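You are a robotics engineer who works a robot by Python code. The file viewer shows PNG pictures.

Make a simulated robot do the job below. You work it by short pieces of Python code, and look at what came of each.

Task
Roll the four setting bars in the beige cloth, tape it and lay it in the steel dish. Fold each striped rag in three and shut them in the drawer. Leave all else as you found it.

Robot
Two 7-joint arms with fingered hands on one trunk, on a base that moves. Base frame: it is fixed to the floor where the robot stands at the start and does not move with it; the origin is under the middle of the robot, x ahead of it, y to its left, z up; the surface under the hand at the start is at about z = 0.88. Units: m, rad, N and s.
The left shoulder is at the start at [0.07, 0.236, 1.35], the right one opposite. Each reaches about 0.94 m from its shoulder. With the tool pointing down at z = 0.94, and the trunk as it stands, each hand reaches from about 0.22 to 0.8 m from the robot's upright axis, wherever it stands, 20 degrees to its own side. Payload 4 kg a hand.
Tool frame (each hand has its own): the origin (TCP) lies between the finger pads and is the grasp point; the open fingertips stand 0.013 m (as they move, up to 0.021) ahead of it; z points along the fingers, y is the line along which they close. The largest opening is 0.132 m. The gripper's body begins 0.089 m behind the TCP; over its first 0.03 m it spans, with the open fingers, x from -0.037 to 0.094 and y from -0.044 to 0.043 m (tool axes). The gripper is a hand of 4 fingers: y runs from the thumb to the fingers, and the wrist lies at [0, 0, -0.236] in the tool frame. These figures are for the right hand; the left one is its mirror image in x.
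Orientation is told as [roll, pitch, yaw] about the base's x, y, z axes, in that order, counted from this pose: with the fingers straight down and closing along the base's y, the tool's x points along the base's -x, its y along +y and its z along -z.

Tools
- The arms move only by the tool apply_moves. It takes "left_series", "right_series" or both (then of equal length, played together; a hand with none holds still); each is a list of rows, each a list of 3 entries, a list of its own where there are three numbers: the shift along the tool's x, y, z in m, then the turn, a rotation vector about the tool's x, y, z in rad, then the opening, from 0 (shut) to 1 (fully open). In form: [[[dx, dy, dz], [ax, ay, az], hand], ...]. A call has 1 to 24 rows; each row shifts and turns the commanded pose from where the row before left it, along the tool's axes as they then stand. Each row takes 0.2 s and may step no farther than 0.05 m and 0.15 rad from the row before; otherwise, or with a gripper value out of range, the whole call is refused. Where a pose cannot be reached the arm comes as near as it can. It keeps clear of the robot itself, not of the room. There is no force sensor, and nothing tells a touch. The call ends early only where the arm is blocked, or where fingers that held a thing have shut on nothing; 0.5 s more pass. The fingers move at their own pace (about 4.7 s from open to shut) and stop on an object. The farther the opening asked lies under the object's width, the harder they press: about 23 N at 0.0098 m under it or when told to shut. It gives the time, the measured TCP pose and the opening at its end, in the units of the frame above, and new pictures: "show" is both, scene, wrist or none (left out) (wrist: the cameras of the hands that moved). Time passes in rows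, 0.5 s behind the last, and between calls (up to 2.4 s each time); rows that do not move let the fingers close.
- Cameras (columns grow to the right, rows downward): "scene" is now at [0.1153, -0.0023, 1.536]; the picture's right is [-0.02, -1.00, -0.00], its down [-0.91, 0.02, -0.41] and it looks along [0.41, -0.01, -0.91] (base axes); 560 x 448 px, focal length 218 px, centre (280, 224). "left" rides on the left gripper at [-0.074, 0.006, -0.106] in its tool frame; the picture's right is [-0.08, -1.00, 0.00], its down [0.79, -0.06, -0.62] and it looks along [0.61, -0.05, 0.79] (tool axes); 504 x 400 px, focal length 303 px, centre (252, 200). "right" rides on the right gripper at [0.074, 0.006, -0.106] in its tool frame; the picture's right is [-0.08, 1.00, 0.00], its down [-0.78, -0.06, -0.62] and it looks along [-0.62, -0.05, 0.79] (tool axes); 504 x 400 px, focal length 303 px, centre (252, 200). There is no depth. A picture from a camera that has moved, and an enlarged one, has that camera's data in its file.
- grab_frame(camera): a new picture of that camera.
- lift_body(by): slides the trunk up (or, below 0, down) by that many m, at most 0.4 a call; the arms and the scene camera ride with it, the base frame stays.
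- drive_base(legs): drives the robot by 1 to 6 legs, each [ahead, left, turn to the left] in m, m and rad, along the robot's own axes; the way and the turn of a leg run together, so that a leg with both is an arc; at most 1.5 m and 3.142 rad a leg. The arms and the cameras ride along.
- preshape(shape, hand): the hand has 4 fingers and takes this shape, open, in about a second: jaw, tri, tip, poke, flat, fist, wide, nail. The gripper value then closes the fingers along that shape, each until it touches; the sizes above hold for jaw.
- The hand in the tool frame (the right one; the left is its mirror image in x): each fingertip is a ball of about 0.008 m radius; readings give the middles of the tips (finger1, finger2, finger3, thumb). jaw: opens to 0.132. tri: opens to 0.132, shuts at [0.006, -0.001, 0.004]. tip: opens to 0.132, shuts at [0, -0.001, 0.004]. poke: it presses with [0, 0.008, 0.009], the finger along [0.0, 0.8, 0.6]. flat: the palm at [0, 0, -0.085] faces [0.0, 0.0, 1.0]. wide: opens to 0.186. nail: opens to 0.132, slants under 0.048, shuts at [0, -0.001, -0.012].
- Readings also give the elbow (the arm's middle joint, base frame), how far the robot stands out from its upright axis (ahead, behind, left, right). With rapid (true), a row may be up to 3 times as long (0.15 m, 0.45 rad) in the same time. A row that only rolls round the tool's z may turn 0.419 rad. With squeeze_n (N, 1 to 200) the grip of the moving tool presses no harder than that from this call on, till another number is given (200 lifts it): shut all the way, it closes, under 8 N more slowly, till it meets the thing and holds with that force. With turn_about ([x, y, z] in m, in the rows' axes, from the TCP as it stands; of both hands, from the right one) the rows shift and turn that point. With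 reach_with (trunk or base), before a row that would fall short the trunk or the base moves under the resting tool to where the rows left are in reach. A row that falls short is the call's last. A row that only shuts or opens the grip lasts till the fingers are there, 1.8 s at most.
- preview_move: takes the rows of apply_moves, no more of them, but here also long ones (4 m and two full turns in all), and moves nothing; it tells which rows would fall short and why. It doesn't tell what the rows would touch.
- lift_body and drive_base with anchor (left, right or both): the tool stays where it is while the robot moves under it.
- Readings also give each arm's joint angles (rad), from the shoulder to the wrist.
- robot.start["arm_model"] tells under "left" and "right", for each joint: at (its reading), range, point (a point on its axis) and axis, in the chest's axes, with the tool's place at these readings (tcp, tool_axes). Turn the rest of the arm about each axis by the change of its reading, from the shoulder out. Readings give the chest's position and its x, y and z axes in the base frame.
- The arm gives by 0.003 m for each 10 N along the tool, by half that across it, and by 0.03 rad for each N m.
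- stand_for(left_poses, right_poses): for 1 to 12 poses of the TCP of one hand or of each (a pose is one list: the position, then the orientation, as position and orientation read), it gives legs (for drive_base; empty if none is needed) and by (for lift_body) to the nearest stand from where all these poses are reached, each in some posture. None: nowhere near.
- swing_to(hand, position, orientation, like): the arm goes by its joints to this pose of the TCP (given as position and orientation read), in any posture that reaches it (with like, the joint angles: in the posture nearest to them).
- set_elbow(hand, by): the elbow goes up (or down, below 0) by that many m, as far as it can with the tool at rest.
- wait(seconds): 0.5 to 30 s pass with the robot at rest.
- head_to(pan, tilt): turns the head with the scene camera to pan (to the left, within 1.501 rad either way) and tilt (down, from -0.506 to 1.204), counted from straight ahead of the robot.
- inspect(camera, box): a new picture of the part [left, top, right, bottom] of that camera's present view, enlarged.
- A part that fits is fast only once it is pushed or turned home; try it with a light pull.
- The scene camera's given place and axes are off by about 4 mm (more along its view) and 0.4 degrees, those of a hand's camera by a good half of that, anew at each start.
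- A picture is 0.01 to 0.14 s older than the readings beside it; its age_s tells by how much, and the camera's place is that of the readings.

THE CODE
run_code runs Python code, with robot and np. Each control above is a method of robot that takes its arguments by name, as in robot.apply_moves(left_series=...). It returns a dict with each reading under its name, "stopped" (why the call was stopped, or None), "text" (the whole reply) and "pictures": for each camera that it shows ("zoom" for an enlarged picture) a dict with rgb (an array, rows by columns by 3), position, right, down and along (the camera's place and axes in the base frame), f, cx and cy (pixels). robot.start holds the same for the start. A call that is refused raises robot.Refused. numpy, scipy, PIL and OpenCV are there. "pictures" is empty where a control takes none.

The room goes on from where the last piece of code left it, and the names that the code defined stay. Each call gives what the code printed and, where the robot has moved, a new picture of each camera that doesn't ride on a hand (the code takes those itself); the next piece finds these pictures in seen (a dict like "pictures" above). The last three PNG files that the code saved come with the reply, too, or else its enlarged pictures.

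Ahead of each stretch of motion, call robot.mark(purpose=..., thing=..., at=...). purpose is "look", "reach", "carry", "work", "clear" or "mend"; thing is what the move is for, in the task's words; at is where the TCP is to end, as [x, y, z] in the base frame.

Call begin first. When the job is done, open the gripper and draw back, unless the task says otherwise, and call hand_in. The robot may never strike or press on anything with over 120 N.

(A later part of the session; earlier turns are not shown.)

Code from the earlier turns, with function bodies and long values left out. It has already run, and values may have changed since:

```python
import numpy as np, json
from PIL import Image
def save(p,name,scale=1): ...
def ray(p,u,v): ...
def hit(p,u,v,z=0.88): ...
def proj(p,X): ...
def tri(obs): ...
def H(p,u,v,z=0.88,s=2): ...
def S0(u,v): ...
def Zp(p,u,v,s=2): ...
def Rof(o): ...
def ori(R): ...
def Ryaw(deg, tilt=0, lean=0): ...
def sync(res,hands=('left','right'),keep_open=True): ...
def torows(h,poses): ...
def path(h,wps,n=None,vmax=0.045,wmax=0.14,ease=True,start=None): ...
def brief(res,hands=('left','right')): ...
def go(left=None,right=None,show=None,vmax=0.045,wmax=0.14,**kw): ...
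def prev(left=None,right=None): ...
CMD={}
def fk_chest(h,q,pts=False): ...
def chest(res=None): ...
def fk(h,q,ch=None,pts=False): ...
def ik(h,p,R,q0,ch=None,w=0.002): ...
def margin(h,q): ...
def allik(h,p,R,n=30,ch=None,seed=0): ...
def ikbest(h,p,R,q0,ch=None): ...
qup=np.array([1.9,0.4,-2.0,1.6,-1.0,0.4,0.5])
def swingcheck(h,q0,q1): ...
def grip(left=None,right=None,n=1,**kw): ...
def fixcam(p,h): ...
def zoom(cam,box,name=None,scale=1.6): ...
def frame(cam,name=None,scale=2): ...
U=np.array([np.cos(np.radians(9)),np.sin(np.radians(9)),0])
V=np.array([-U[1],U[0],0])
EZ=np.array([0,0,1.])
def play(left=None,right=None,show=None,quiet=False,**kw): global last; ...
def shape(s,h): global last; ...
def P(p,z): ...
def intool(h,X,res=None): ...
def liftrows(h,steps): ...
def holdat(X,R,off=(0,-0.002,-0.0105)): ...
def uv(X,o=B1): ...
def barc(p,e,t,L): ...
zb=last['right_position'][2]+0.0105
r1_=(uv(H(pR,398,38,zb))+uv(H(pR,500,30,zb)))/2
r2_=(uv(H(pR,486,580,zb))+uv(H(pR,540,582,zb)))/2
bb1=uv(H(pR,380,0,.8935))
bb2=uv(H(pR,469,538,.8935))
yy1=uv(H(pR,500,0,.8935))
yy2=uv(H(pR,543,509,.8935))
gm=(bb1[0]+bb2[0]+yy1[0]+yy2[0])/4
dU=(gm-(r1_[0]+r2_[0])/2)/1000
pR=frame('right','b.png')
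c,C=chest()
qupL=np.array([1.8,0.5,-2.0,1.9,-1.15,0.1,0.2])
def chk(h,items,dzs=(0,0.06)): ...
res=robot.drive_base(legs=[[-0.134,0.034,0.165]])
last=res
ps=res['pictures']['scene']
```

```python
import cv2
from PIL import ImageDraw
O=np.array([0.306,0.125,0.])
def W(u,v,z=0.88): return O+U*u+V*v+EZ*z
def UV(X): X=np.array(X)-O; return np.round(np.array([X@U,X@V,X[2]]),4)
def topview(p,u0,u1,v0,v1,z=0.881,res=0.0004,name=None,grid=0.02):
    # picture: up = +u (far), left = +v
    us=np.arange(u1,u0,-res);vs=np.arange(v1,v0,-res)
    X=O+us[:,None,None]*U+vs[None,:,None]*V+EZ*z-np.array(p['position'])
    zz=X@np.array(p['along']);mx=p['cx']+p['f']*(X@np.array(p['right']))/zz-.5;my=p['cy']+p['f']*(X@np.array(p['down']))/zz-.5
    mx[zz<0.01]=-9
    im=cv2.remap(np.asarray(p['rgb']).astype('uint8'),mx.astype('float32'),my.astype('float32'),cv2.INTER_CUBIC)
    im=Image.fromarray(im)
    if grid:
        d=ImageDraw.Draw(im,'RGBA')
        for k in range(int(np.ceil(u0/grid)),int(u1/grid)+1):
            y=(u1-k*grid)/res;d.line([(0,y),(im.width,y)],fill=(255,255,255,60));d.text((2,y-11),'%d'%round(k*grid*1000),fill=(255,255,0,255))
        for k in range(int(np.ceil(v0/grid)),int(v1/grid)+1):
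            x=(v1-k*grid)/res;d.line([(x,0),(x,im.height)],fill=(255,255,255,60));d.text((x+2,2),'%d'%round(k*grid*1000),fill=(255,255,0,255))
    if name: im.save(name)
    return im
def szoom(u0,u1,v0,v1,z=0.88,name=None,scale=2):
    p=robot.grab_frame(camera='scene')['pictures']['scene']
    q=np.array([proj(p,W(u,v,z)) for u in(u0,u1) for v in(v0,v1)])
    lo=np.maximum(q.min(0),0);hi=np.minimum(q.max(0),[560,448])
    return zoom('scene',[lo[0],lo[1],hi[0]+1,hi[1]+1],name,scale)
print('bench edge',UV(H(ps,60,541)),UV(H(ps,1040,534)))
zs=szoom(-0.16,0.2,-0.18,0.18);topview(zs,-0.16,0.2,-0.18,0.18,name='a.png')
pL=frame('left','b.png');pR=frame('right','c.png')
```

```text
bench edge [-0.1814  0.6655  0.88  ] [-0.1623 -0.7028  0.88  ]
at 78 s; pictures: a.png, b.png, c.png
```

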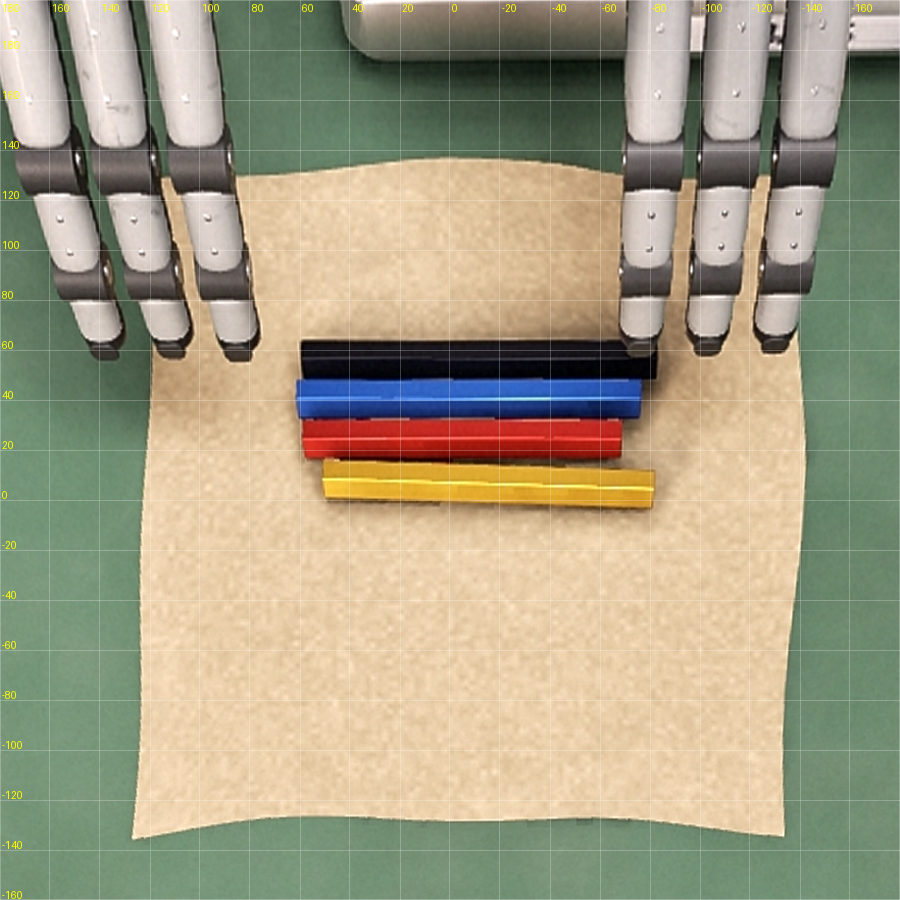

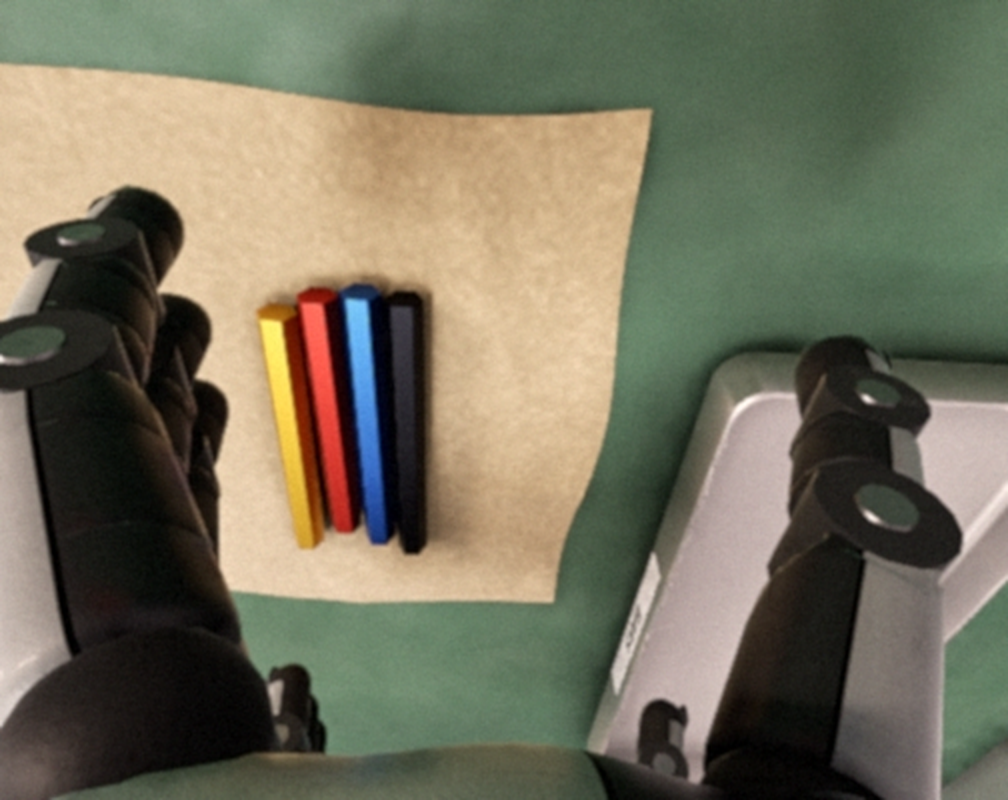

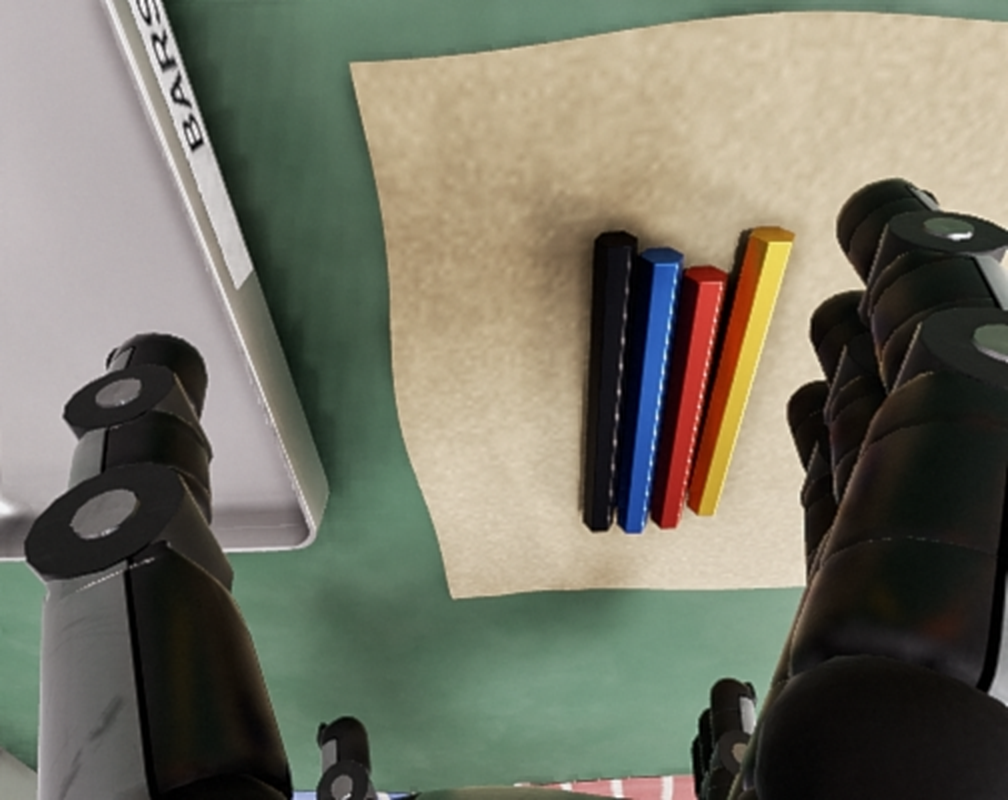

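```python
topview(pL,0.0,0.16,0.0,0.16,name='b.png',res=0.00025);topview(pR,0.0,0.16,-0.16,0.0,name='c.png',res=0.00025)
YAW=99.0
def RB(tilt=0,lean=0,yaw=0): return Ryaw(YAW+yaw,tilt,lean)
robot.mark(purpose="reach",thing="far edge of the beige cloth",at=W(0.103,-0.092,0.893).tolist())
res=go(left=[(W(0.103,0.088,0.935),RB(-1.5),0.024,15),(W(0.103,0.088,0.905),RB(-1.5),0.024,4)],right=[(W(0.103,-0.092,0.935),RB(-1.5),0.024,15),(W(0.103,-0.092,0.905),RB(-1.5),0.024,4)])
pL=frame('left');pR=frame('right')
def two(a,b,name,scale=1.5):
    im=np.hstack([a['rgb'],b['rgb']]).astype('uint8');im=Image.fromarray(im);im.resize((int(im.width*scale),int(im.height*scale)),Image.LANCZOS).save(name)
two(pL,pR,'a.png')
topview(pL,0.04,0.16,0.02,0.16,name='b.png',res=0.00025);topview(pR,0.04,0.16,-0.16,-0.02,name='c.png',res=0.00025)
```

```text
left pos [0.3948 0.2282 0.9048] err mm [ 0.8  0.2 -0.2] ori [ 1.3  0.  99. ] open 0.0232 
   tips [[-0.0226, 0.0194, 0.005], [-0.0006, 0.0203, 0.0052], [0.023, 0.0198, 0.0048], [-0.0008, -0.0222, 0.0045]] 
   q [1.724, 0.354, -2.042, 1.536, -1.166, 0.176, -0.398] elb [0.2081, 0.4131, 1.3271]
right pos [0.4221 0.0502 0.9054] err mm [-0.  -0.   0.4] ori [ 1.5  0.1 99. ] open 0.0244 
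   tips [[0.0225, 0.0206, 0.0048], [0.0006, 0.02, 0.0059], [-0.0224, 0.0205, 0.0054], [0.0003, -0.0225, 0.0036]] 
   q [1.728, 0.22, -2.051, 1.471, -1.148, 0.216, -0.307] elb [0.3171, -0.191, 1.3298]
t 82.9 chest [-0.1308, 0.0237, 1.2893] base [-0.1388, 0.0214, 0.162]
at 83 s; pictures: scene, a.png, b.png, c.png
```

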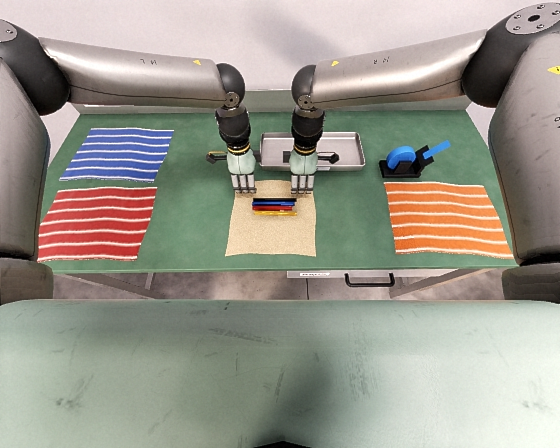

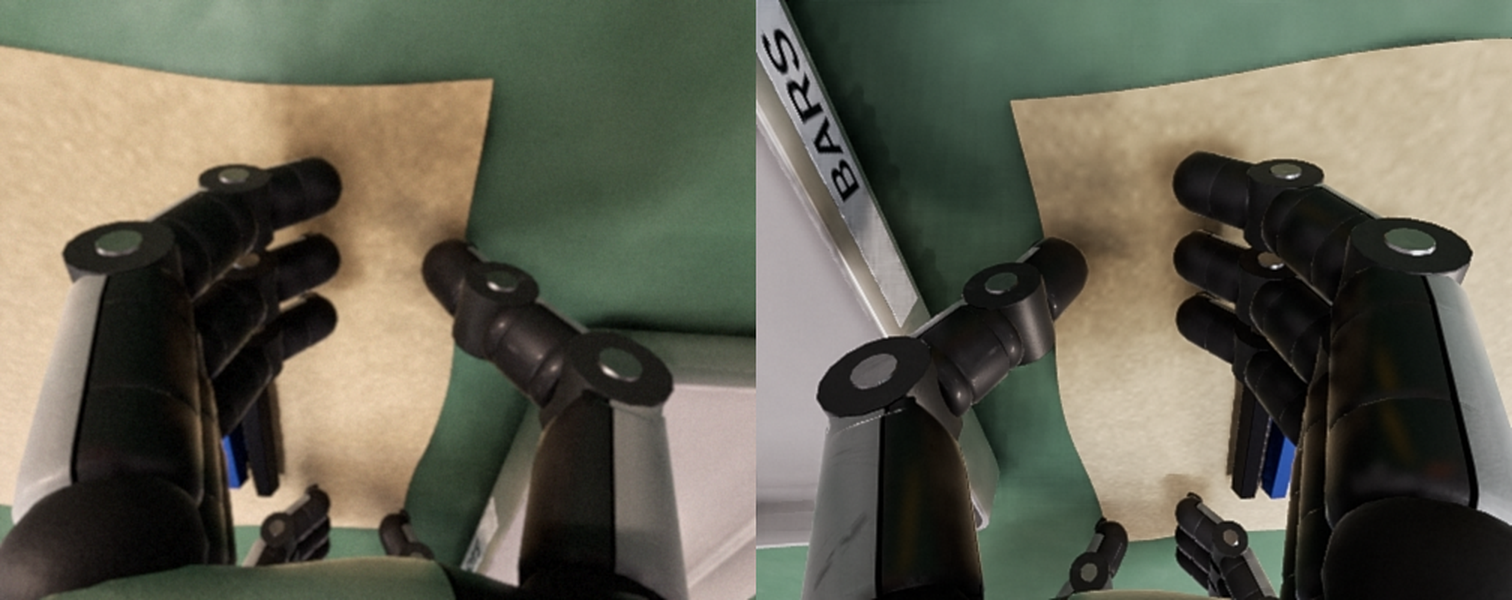

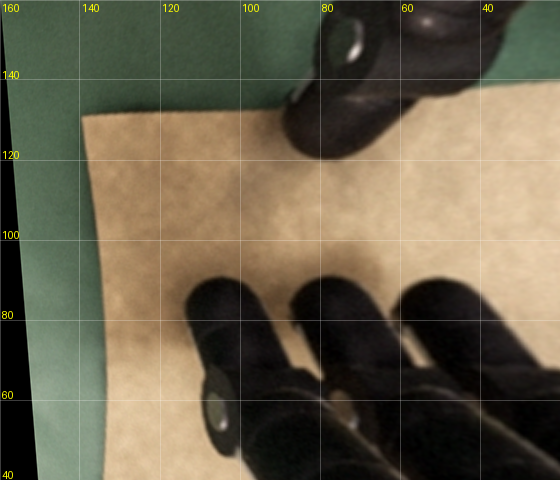

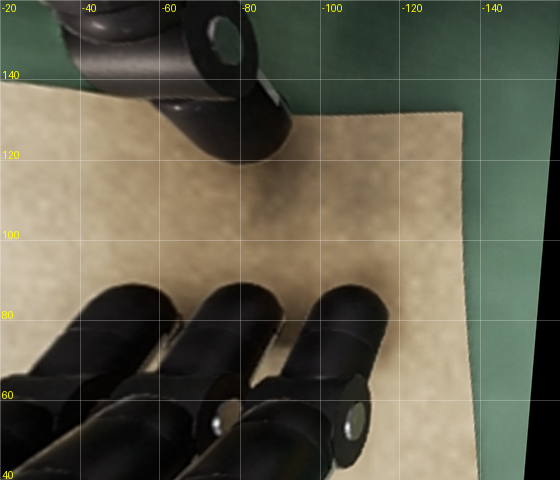

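```python
res=go(left=[(W(0.103,0.088,0.891),None,None,3)],right=[(W(0.103,-0.092,0.891),None,None,3)])
```

```text
left pos [0.3956 0.228  0.8935] err mm [ 1.6 -0.   2.5] ori [ 1.   0.1 99.1] open 0.0242 
   tips [[-0.0226, 0.0194, 0.005], [-0.0006, 0.0203, 0.0052], [0.023, 0.0198, 0.0048], [0.0, -0.0204, 0.0031]] 
   q [1.702, 0.347, -2.049, 1.517, -1.148, 0.159, -0.405] elb [0.2101, 0.412, 1.32]
right pos [0.422  0.0511 0.8941] err mm [-0.1  0.9  3.1] ori [ 1.1  0.1 98.9] open 0.0248 
   tips [[0.0225, 0.0206, 0.0048], [-0.0005, 0.0199, 0.0055], [-0.0224, 0.0205, 0.0054], [0.0003, -0.0211, 0.0025]] 
   q [1.707, 0.211, -2.059, 1.457, -1.134, 0.197, -0.311] elb [0.3181, -0.188, 1.3219]
t 84.2 chest [-0.1324, 0.0235, 1.2897] base [-0.1388, 0.0214, 0.162]
at 84 s; pictures: scene
```

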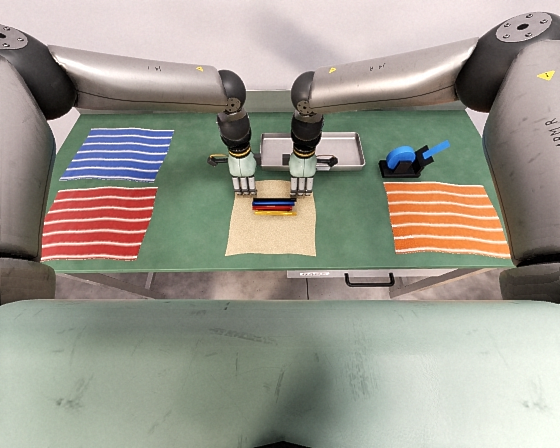

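```python
def closerows(h,shift,steps=6,dz=0.0,hold=2):
    p,R,o=CMD[h];out=[]
    for i in range(1,steps+1):
        f=i/steps;out.append((p+np.array(shift)*f+EZ*dz*min(1,2*f),R,o*(1-f)))
    return out+[out[-1]]*hold
robot.mark(purpose="work",thing="far edge of the beige cloth",at=W(0.093,-0.092,0.892).tolist())
res=play(closerows('left',-U*0.010,dz=0.001),closerows('right',-U*0.010,dz=0.001),squeeze_n=15)
pL=frame('left');pR=frame('right');two(pL,pR,'a.png')
zs=szoom(-0.02,0.18,-0.16,0.16,name='b.png')
```

```text
left pos [0.3845 0.226  0.8932] err mm [ 0.4 -0.5  1.2] ori [ 1.5  0.  99. ] open 0.0036 
   tips [[-0.0233, 0.004, 0.0025], [0.0006, 0.0113, 0.004], [0.0229, 0.0035, 0.0026], [-0.0003, -0.0039, -0.0003]] 
   q [1.703, 0.363, -2.042, 1.562, -1.155, 0.148, -0.382] elb [0.208, 0.416, 1.3201]
right pos [0.4117 0.0489 0.8936] err mm [-0.5  0.2  1.6] ori [ 1.5  0.1 99. ] open 0.0016 
   tips [[0.0226, 0.002, 0.0012], [-0.0004, 0.0088, 0.0052], [-0.0231, 0.0017, 0.0017], [0.0009, -0.0026, 0.0009]] 
   q [1.707, 0.227, -2.051, 1.501, -1.138, 0.183, -0.288] elb [0.3179, -0.193, 1.3218]
t 86.3 chest [-0.1314, 0.0235, 1.2896] base [-0.1388, 0.0214, 0.162]
at 87 s; pictures: scene, a.png, b.png
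```

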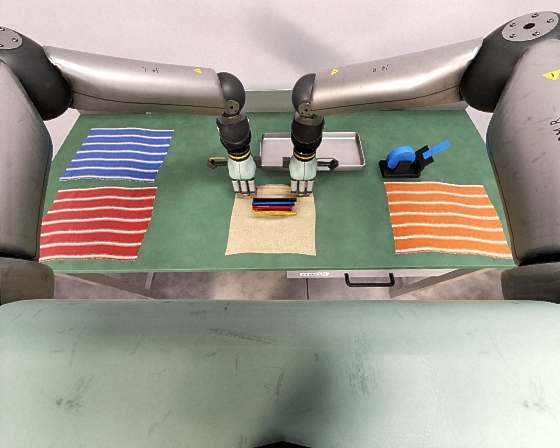

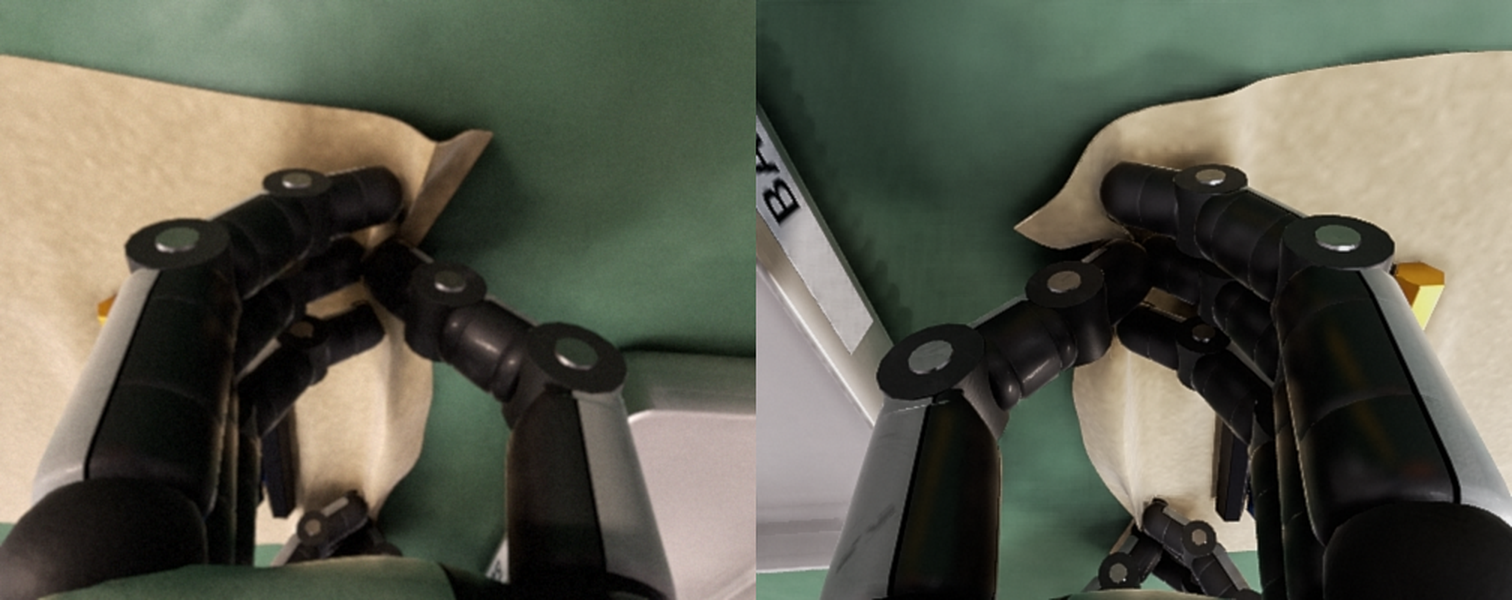

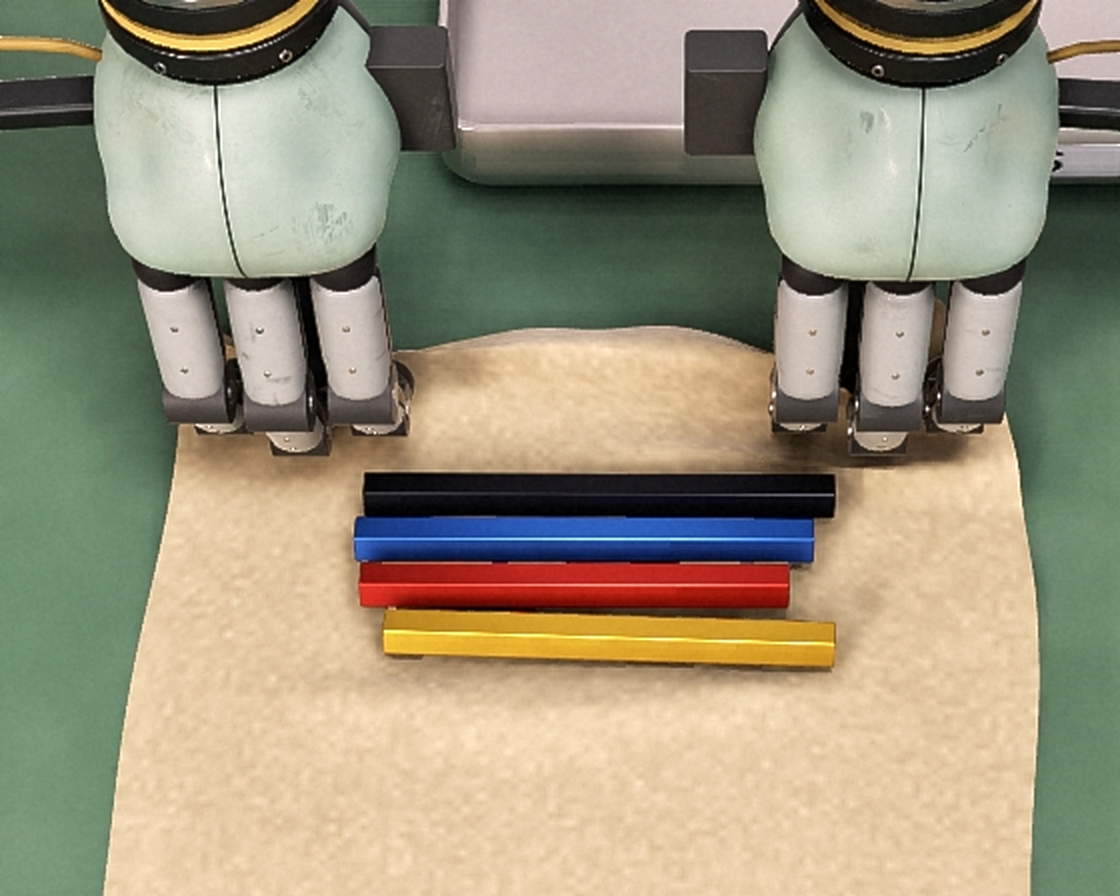

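```python
robot.mark(purpose="work",thing="far edge of the beige cloth, folded over the bars",at=W(0.03,-0.092,0.905).tolist())
res=go(left=[(W(0.088,0.088,0.907),RB(4),None,1.5),(W(0.070,0.088,0.922),RB(12),None,2)],right=[(W(0.088,-0.092,0.907),RB(4),None,1.5),(W(0.070,-0.092,0.922),RB(12),None,2)])
pL=frame('left');pR=frame('right');two(pL,pR,'a.png')
zs=szoom(-0.02,0.18,-0.16,0.16,name='b.png')
```

```text
left pos [0.3617 0.223  0.9225] err mm [0.3 0.1 0.5] ori [-12.2  -0.1  98.9] open 0.0 
   tips [[-0.023, 0.0013, 0.002], [0.0004, 0.0113, 0.0065], [0.0226, 0.0011, 0.0021], [-0.0003, -0.0027, 0.0009]] 
   q [1.785, 0.464, -2.044, 1.916, -1.124, -0.157, -0.162] elb [0.1879, 0.447, 1.3449]
right pos [0.3891 0.0459 0.9226] err mm [-0.4  0.8  0.6] ori [-12.1   0.1  99. ] open 0.0 
   tips [[0.0233, 0.0005, 0.0021], [0.0002, 0.0104, 0.0055], [-0.0231, -0.0005, 0.0016], [0.0001, -0.0016, 0.0004]] 
   q [1.787, 0.305, -2.035, 1.848, -1.124, -0.122, -0.049] elb [0.314, -0.2211, 1.3491]
t 88.3 chest [-0.1316, 0.0236, 1.2899] base [-0.1388, 0.0214, 0.162]
at 88 s; pictures: scene, a.png, b.png
```

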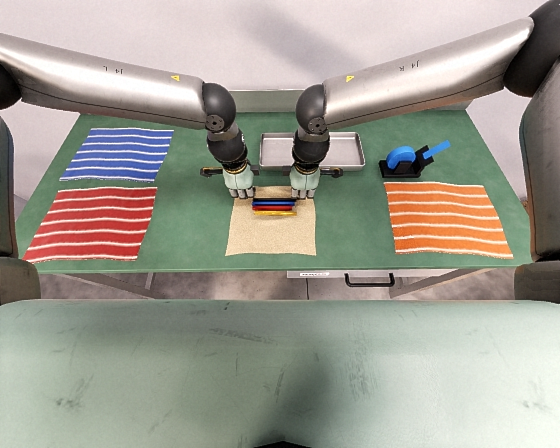

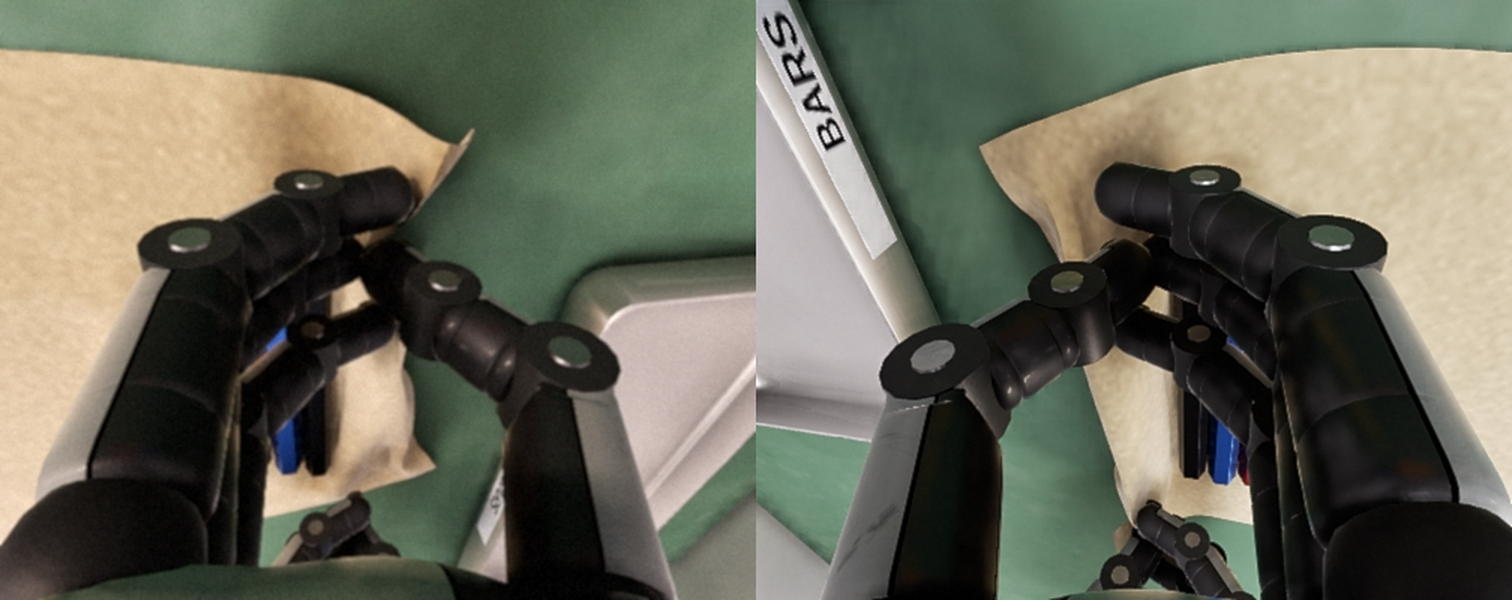

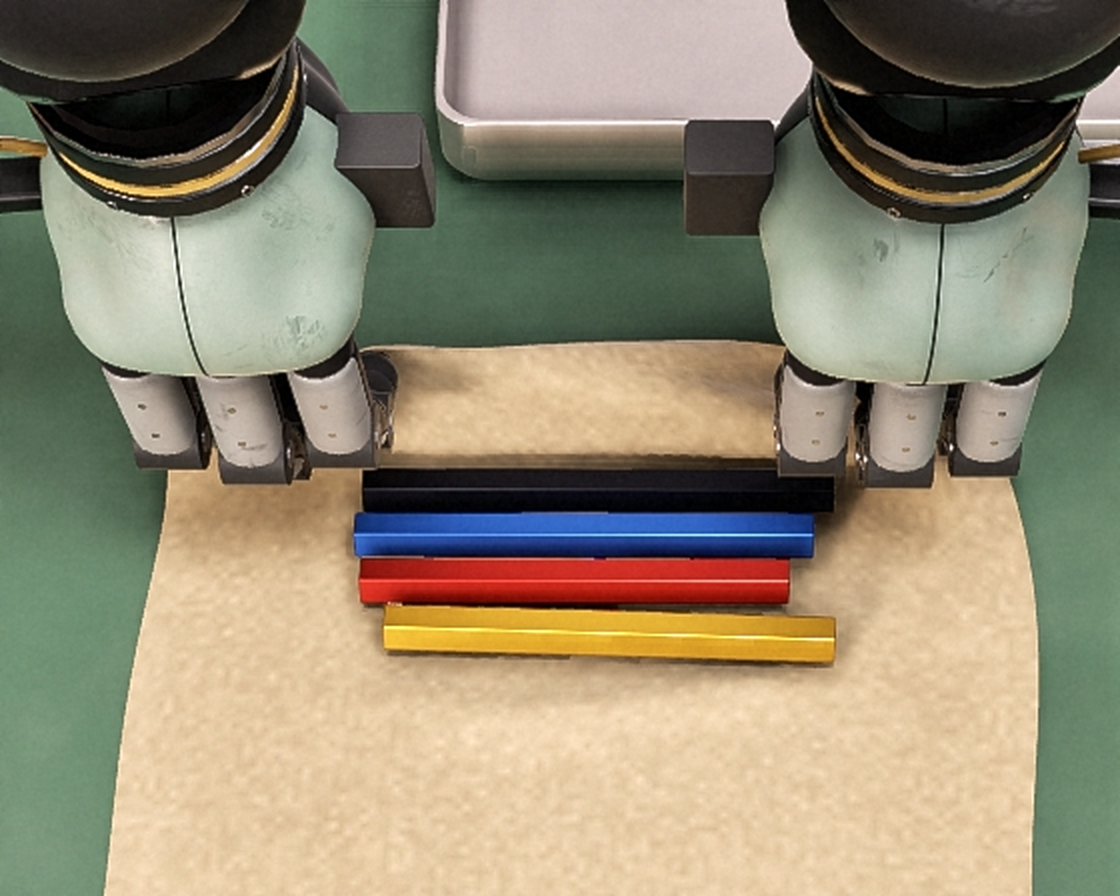

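```python
zoom('left',[170,50,350,193],'a.png',2);zoom('right',[130,60,330,219],'b.png',2);zoom('right',[190,270,330,381],'c.png',2)
```

```text
at 88 s; pictures: a.png, b.png, c.png
```

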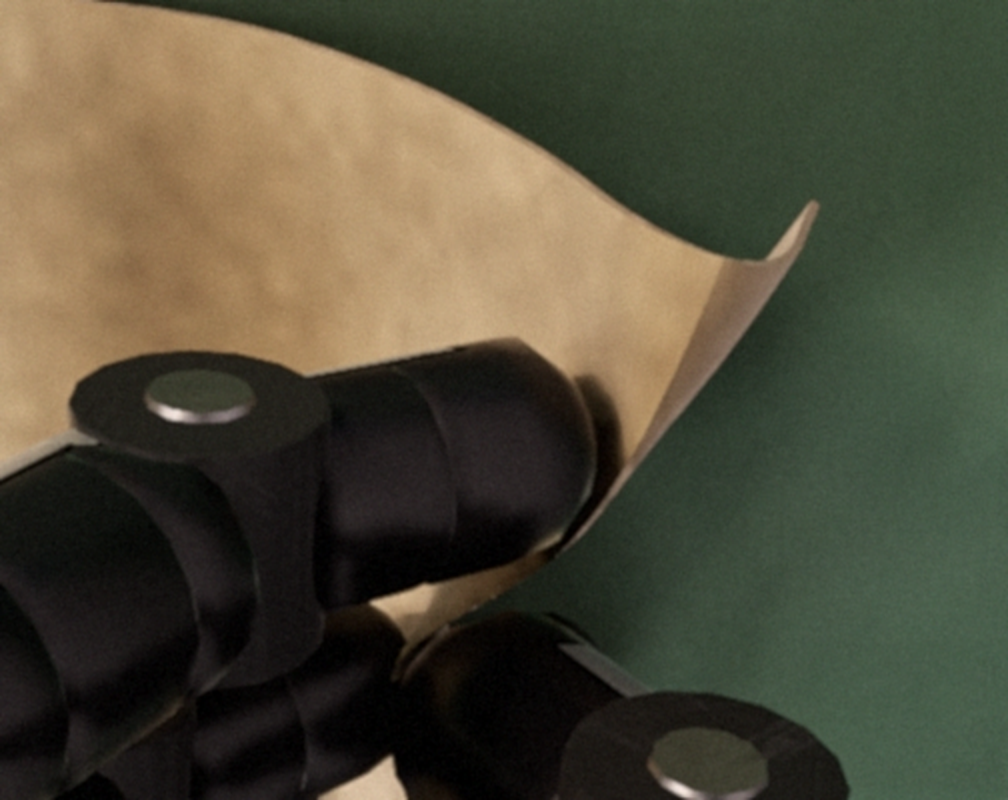

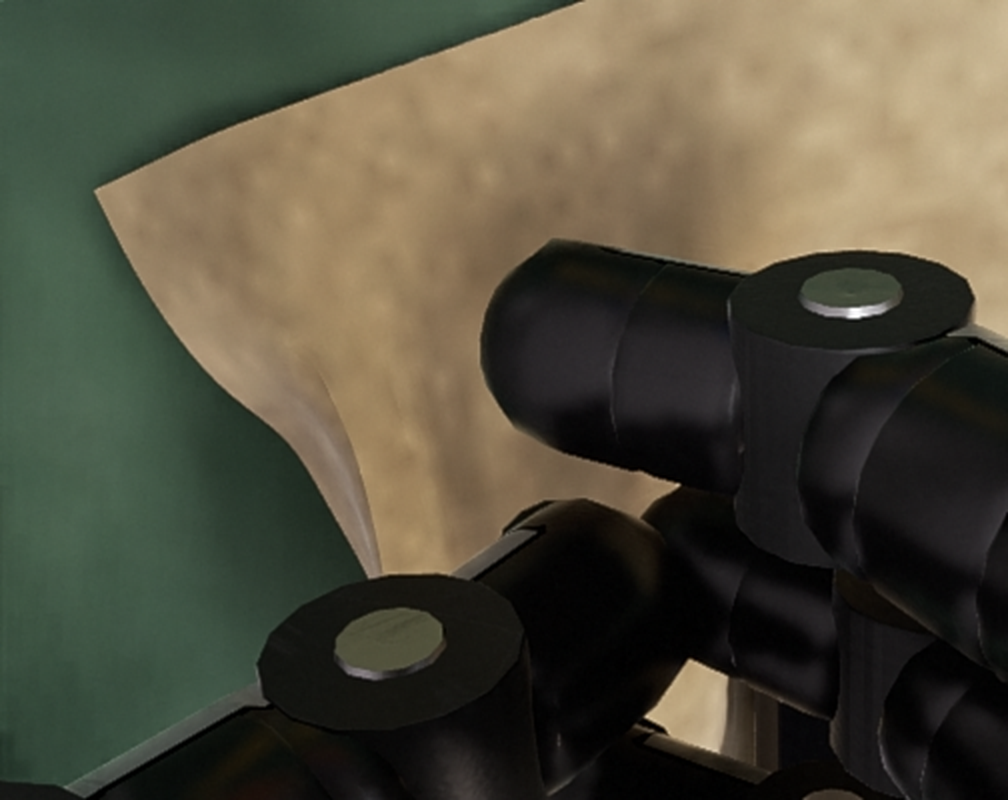

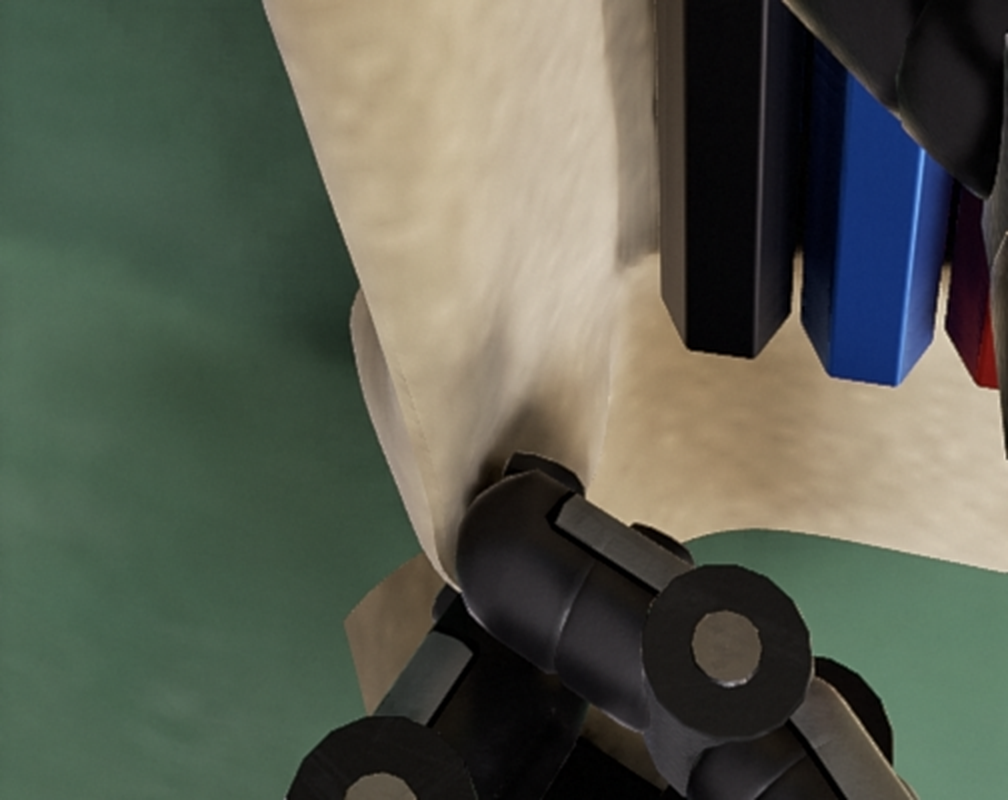

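```python
za=zoom('left',[190,235,330,346],'a.png',2);zb_=zoom('right',[130,60,430,298],'b.png',2)
pL=frame('left');pR=frame('right')
print(UV(tri([(pL,435/1.5,470/1.5),(pR,(979-756)/1.5,146/1.5)])[0]))
```

```text
[ 0.1365 -0.1112  0.8739]
at 88 s; pictures: a.png, b.png
```

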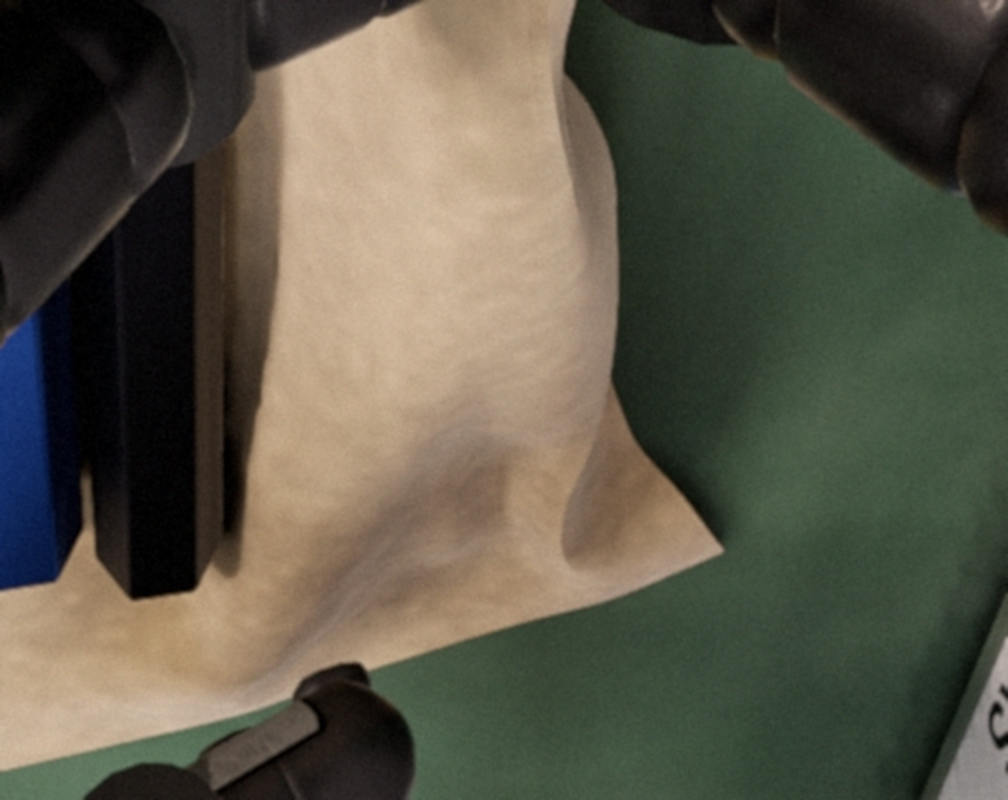

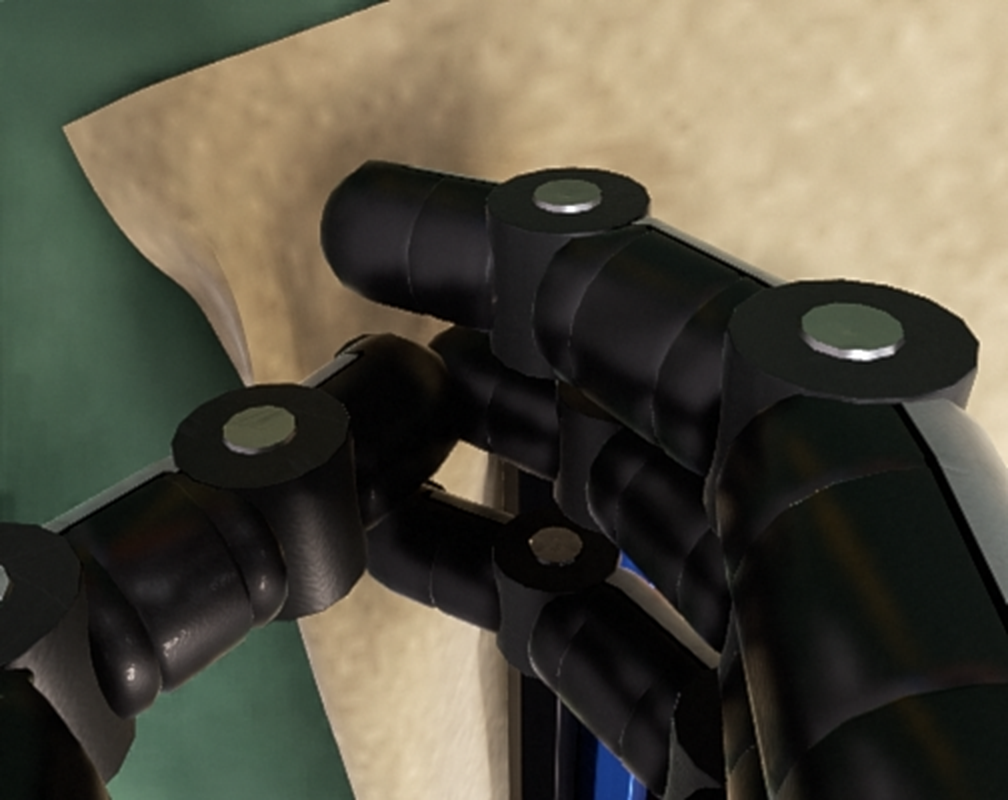

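```python
robot.mark(purpose="mend",thing="far edge of the beige cloth",at=W(0.109,-0.088,0.893).tolist())
res=go(right=[(W(0.104,-0.089,0.924),RB(0),0.038,6),(W(0.110,-0.088,0.8935),RB(-1.5),0.038,4)])
pL=frame('left');pR=frame('right');two(pL,pR,'a.png')
zoom('left',[190,255,360,390],'b.png',2)
```

```text
right pos [0.4284 0.056  0.8944] err mm [-0.   0.7  0.9] ori [ 1.3 -0.1 98.9] open 0.0376 
   tips [[0.0229, 0.0272, 0.0055], [0.0002, 0.0276, 0.006], [-0.0224, 0.0265, 0.0051], [0.0003, -0.0282, 0.0026]] 
   q [1.702, 0.195, -2.058, 1.419, -1.136, 0.213, -0.328] elb [0.318, -0.1822, 1.321]
t 91.1 chest [-0.1314, 0.0237, 1.2899] base [-0.1388, 0.0214, 0.162]
at 91 s; pictures: scene, a.png, b.png
```

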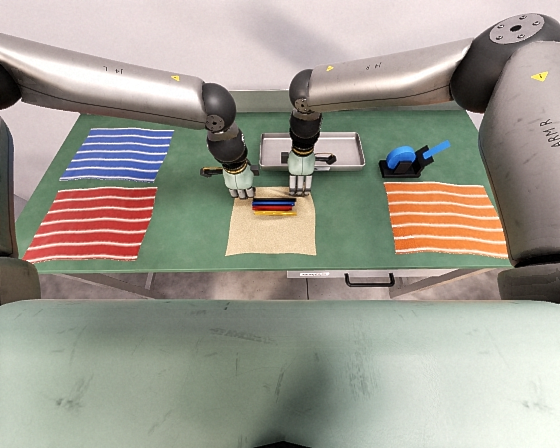

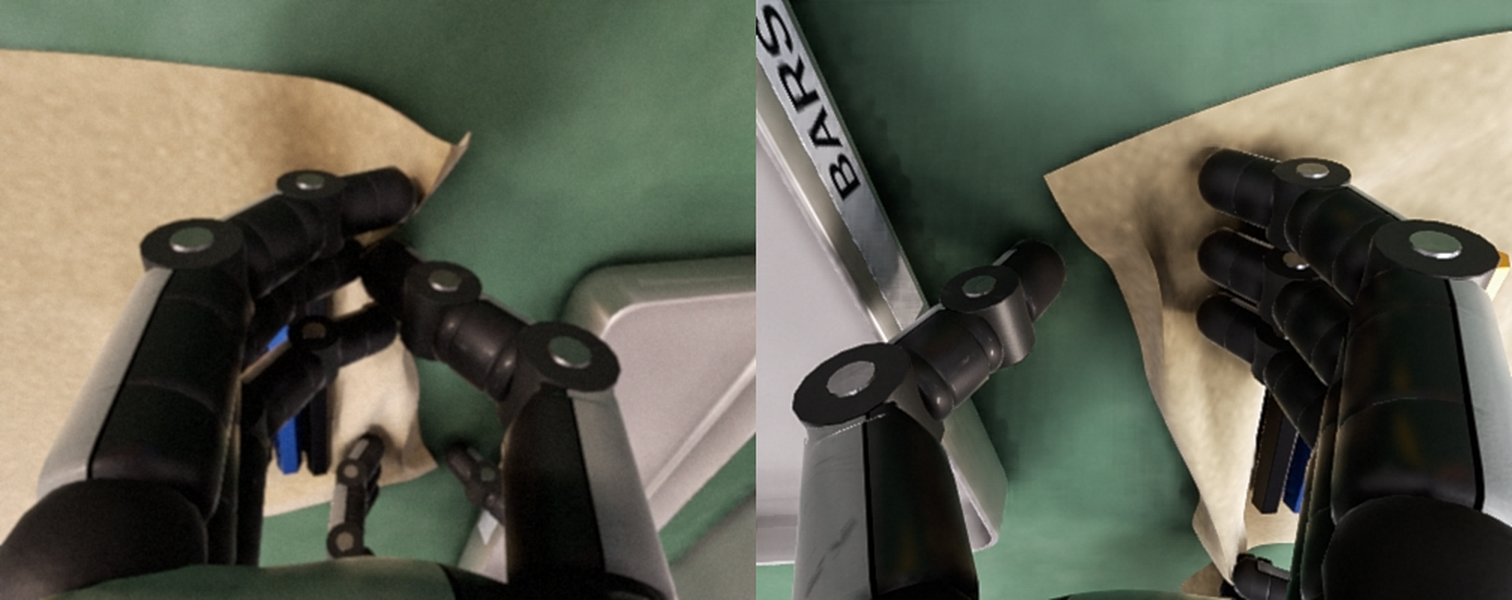

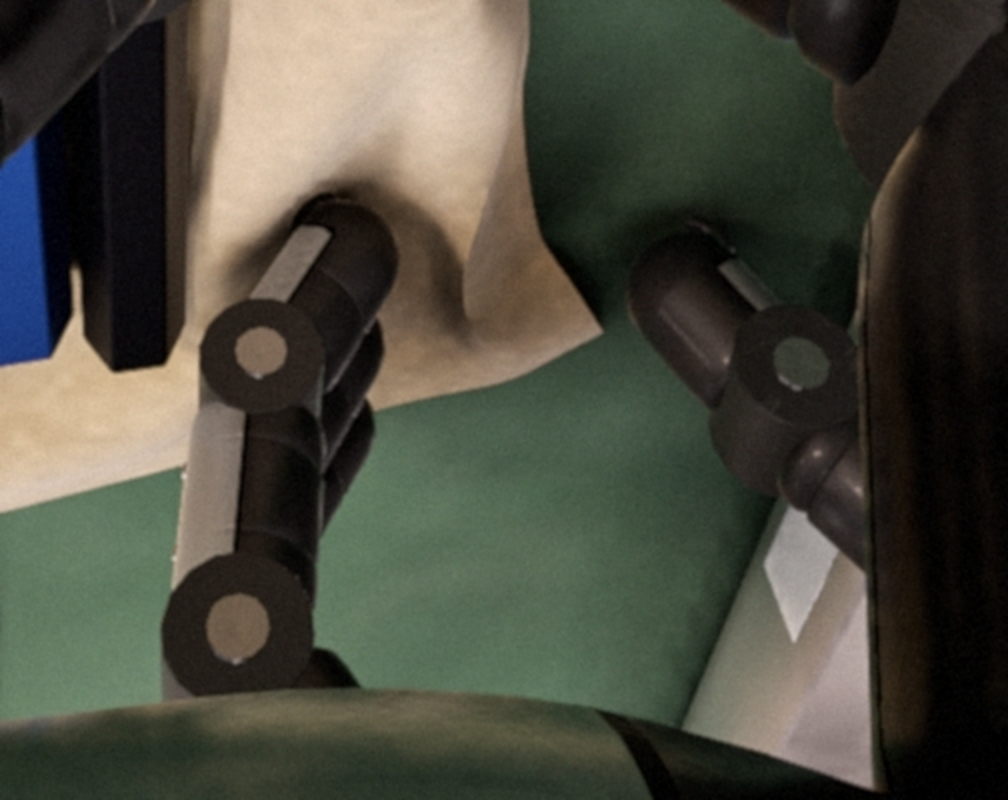

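```python
res=play(right=closerows('right',-U*0.018,steps=8,dz=-0.0005),squeeze_n=15)
pL=frame('left');pR=frame('right');two(pL,pR,'a.png')
zoom('right',[130,60,330,219],'b.png',2)
```

```text
right pos [0.4109 0.0533 0.894 ] err mm [0.3 0.8 1. ] ori [ 1.4 -0.1 98.9] open 0.0034 
   tips [[0.0232, 0.0026, 0.0021], [-0.0002, 0.0115, 0.0057], [-0.0234, 0.0032, 0.0022], [-0.0008, -0.0046, 0.0004]] 
   q [1.702, 0.223, -2.042, 1.497, -1.141, 0.18, -0.284] elb [0.3181, -0.192, 1.321]
t 93.6 chest [-0.1314, 0.0237, 1.2899] base [-0.1388, 0.0214, 0.162]
at 94 s; pictures: scene, a.png, b.png
```

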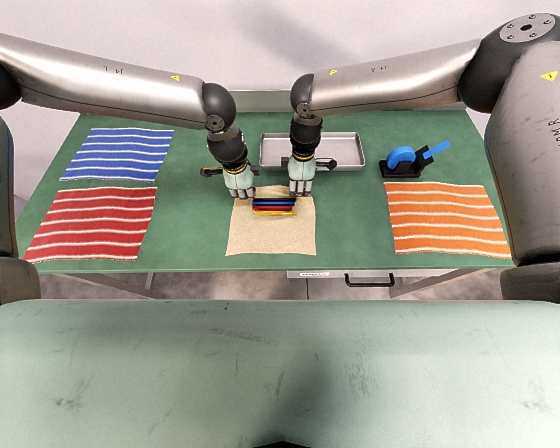

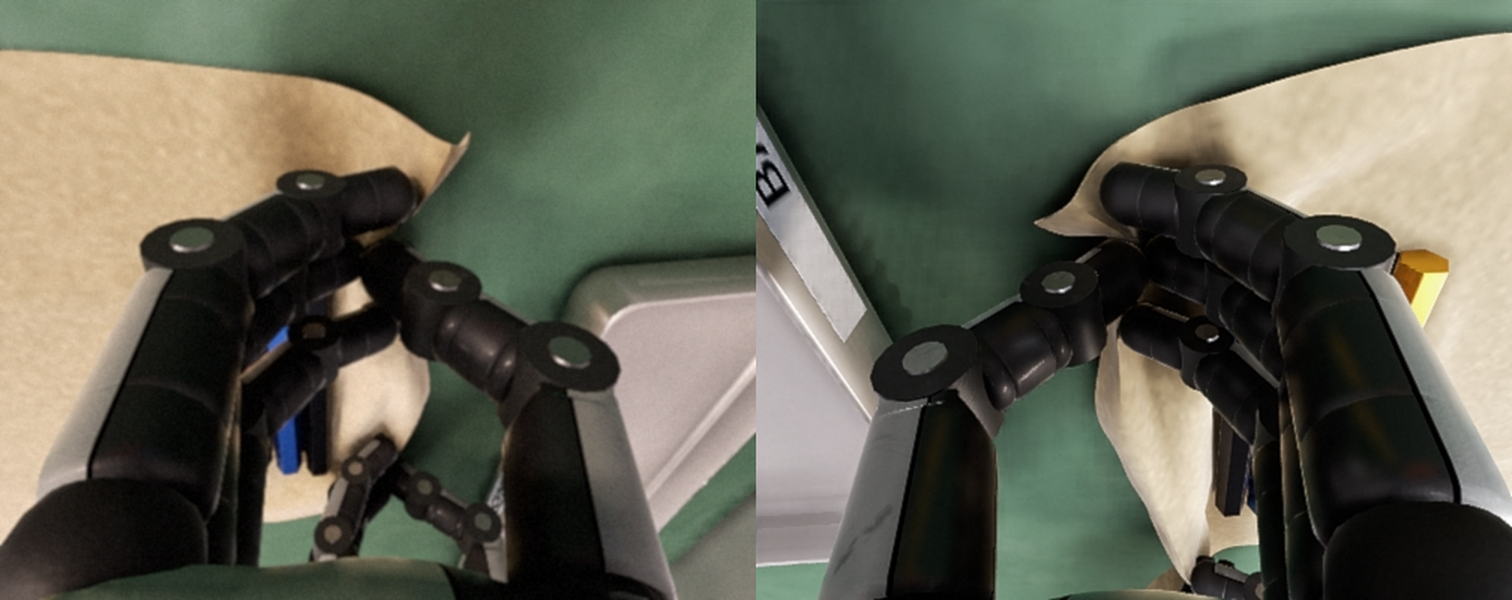

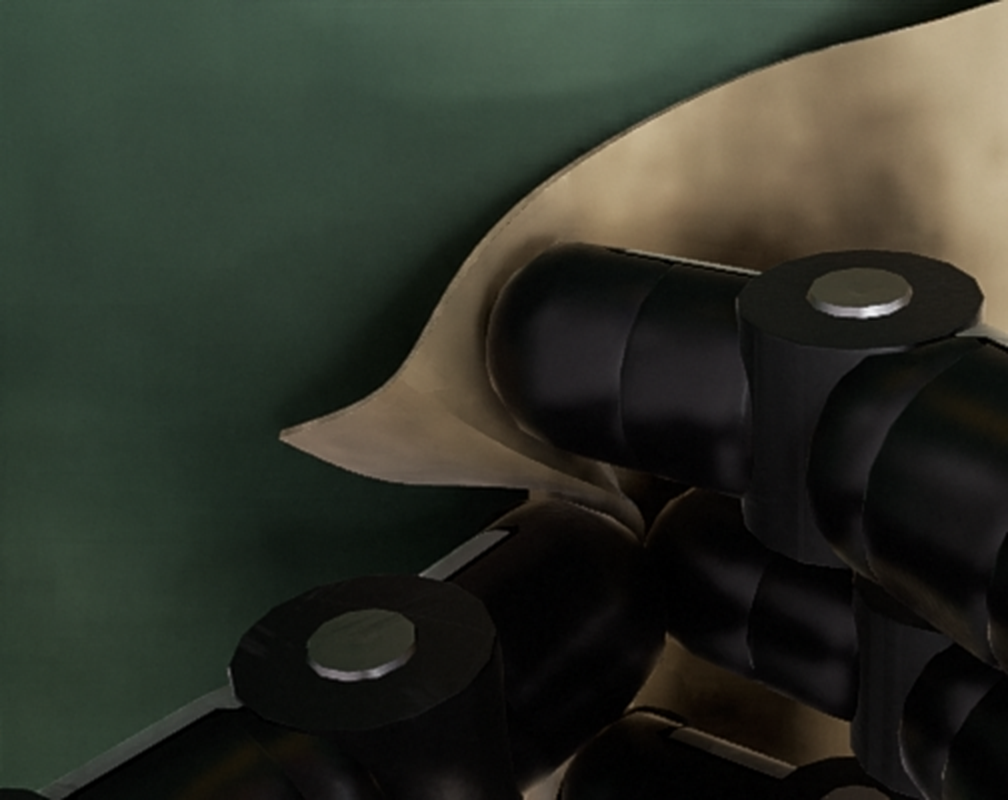

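```python
robot.mark(purpose="work",thing="far edge of the beige cloth, folded over the bars",at=W(0.03,-0.088,0.905).tolist())
res=go(right=[(W(0.087,-0.088,0.907),RB(4),None,1.5),(W(0.070,-0.088,0.922),RB(12),None,2)])
pL=frame('left');pR=frame('right');two(pL,pR,'a.png')
zs=szoom(-0.02,0.18,-0.16,0.16,name='b.png')
```

```text
, tilt: [0.0, 1.1]
stopped in row 5 (right hand): the held thing left the tool; the commanded pose is now the measured one
STOPPED stopped in row 5 (right hand): the held thing left the tool; the commanded pose is now the measured one
right pos [0.3887 0.05   0.9222] err mm [0. 0. 0.] ori [-12.1  -0.1  99. ] open 0.0 
   tips [[0.0233, -0.0012, 0.0024], [-0.0005, 0.0094, 0.0058], [-0.0234, 0.0008, 0.0026], [-0.0004, -0.0002, -0.0009]] 
   q [1.784, 0.297, -2.032, 1.843, -1.124, -0.124, -0.045] elb [0.314, -0.2181, 1.3489]
t 95.9 chest [-0.1313, 0.0234, 1.2905] base [-0.1388, 0.0214, 0.162]
at 96 s; pictures: scene, a.png, b.png
```

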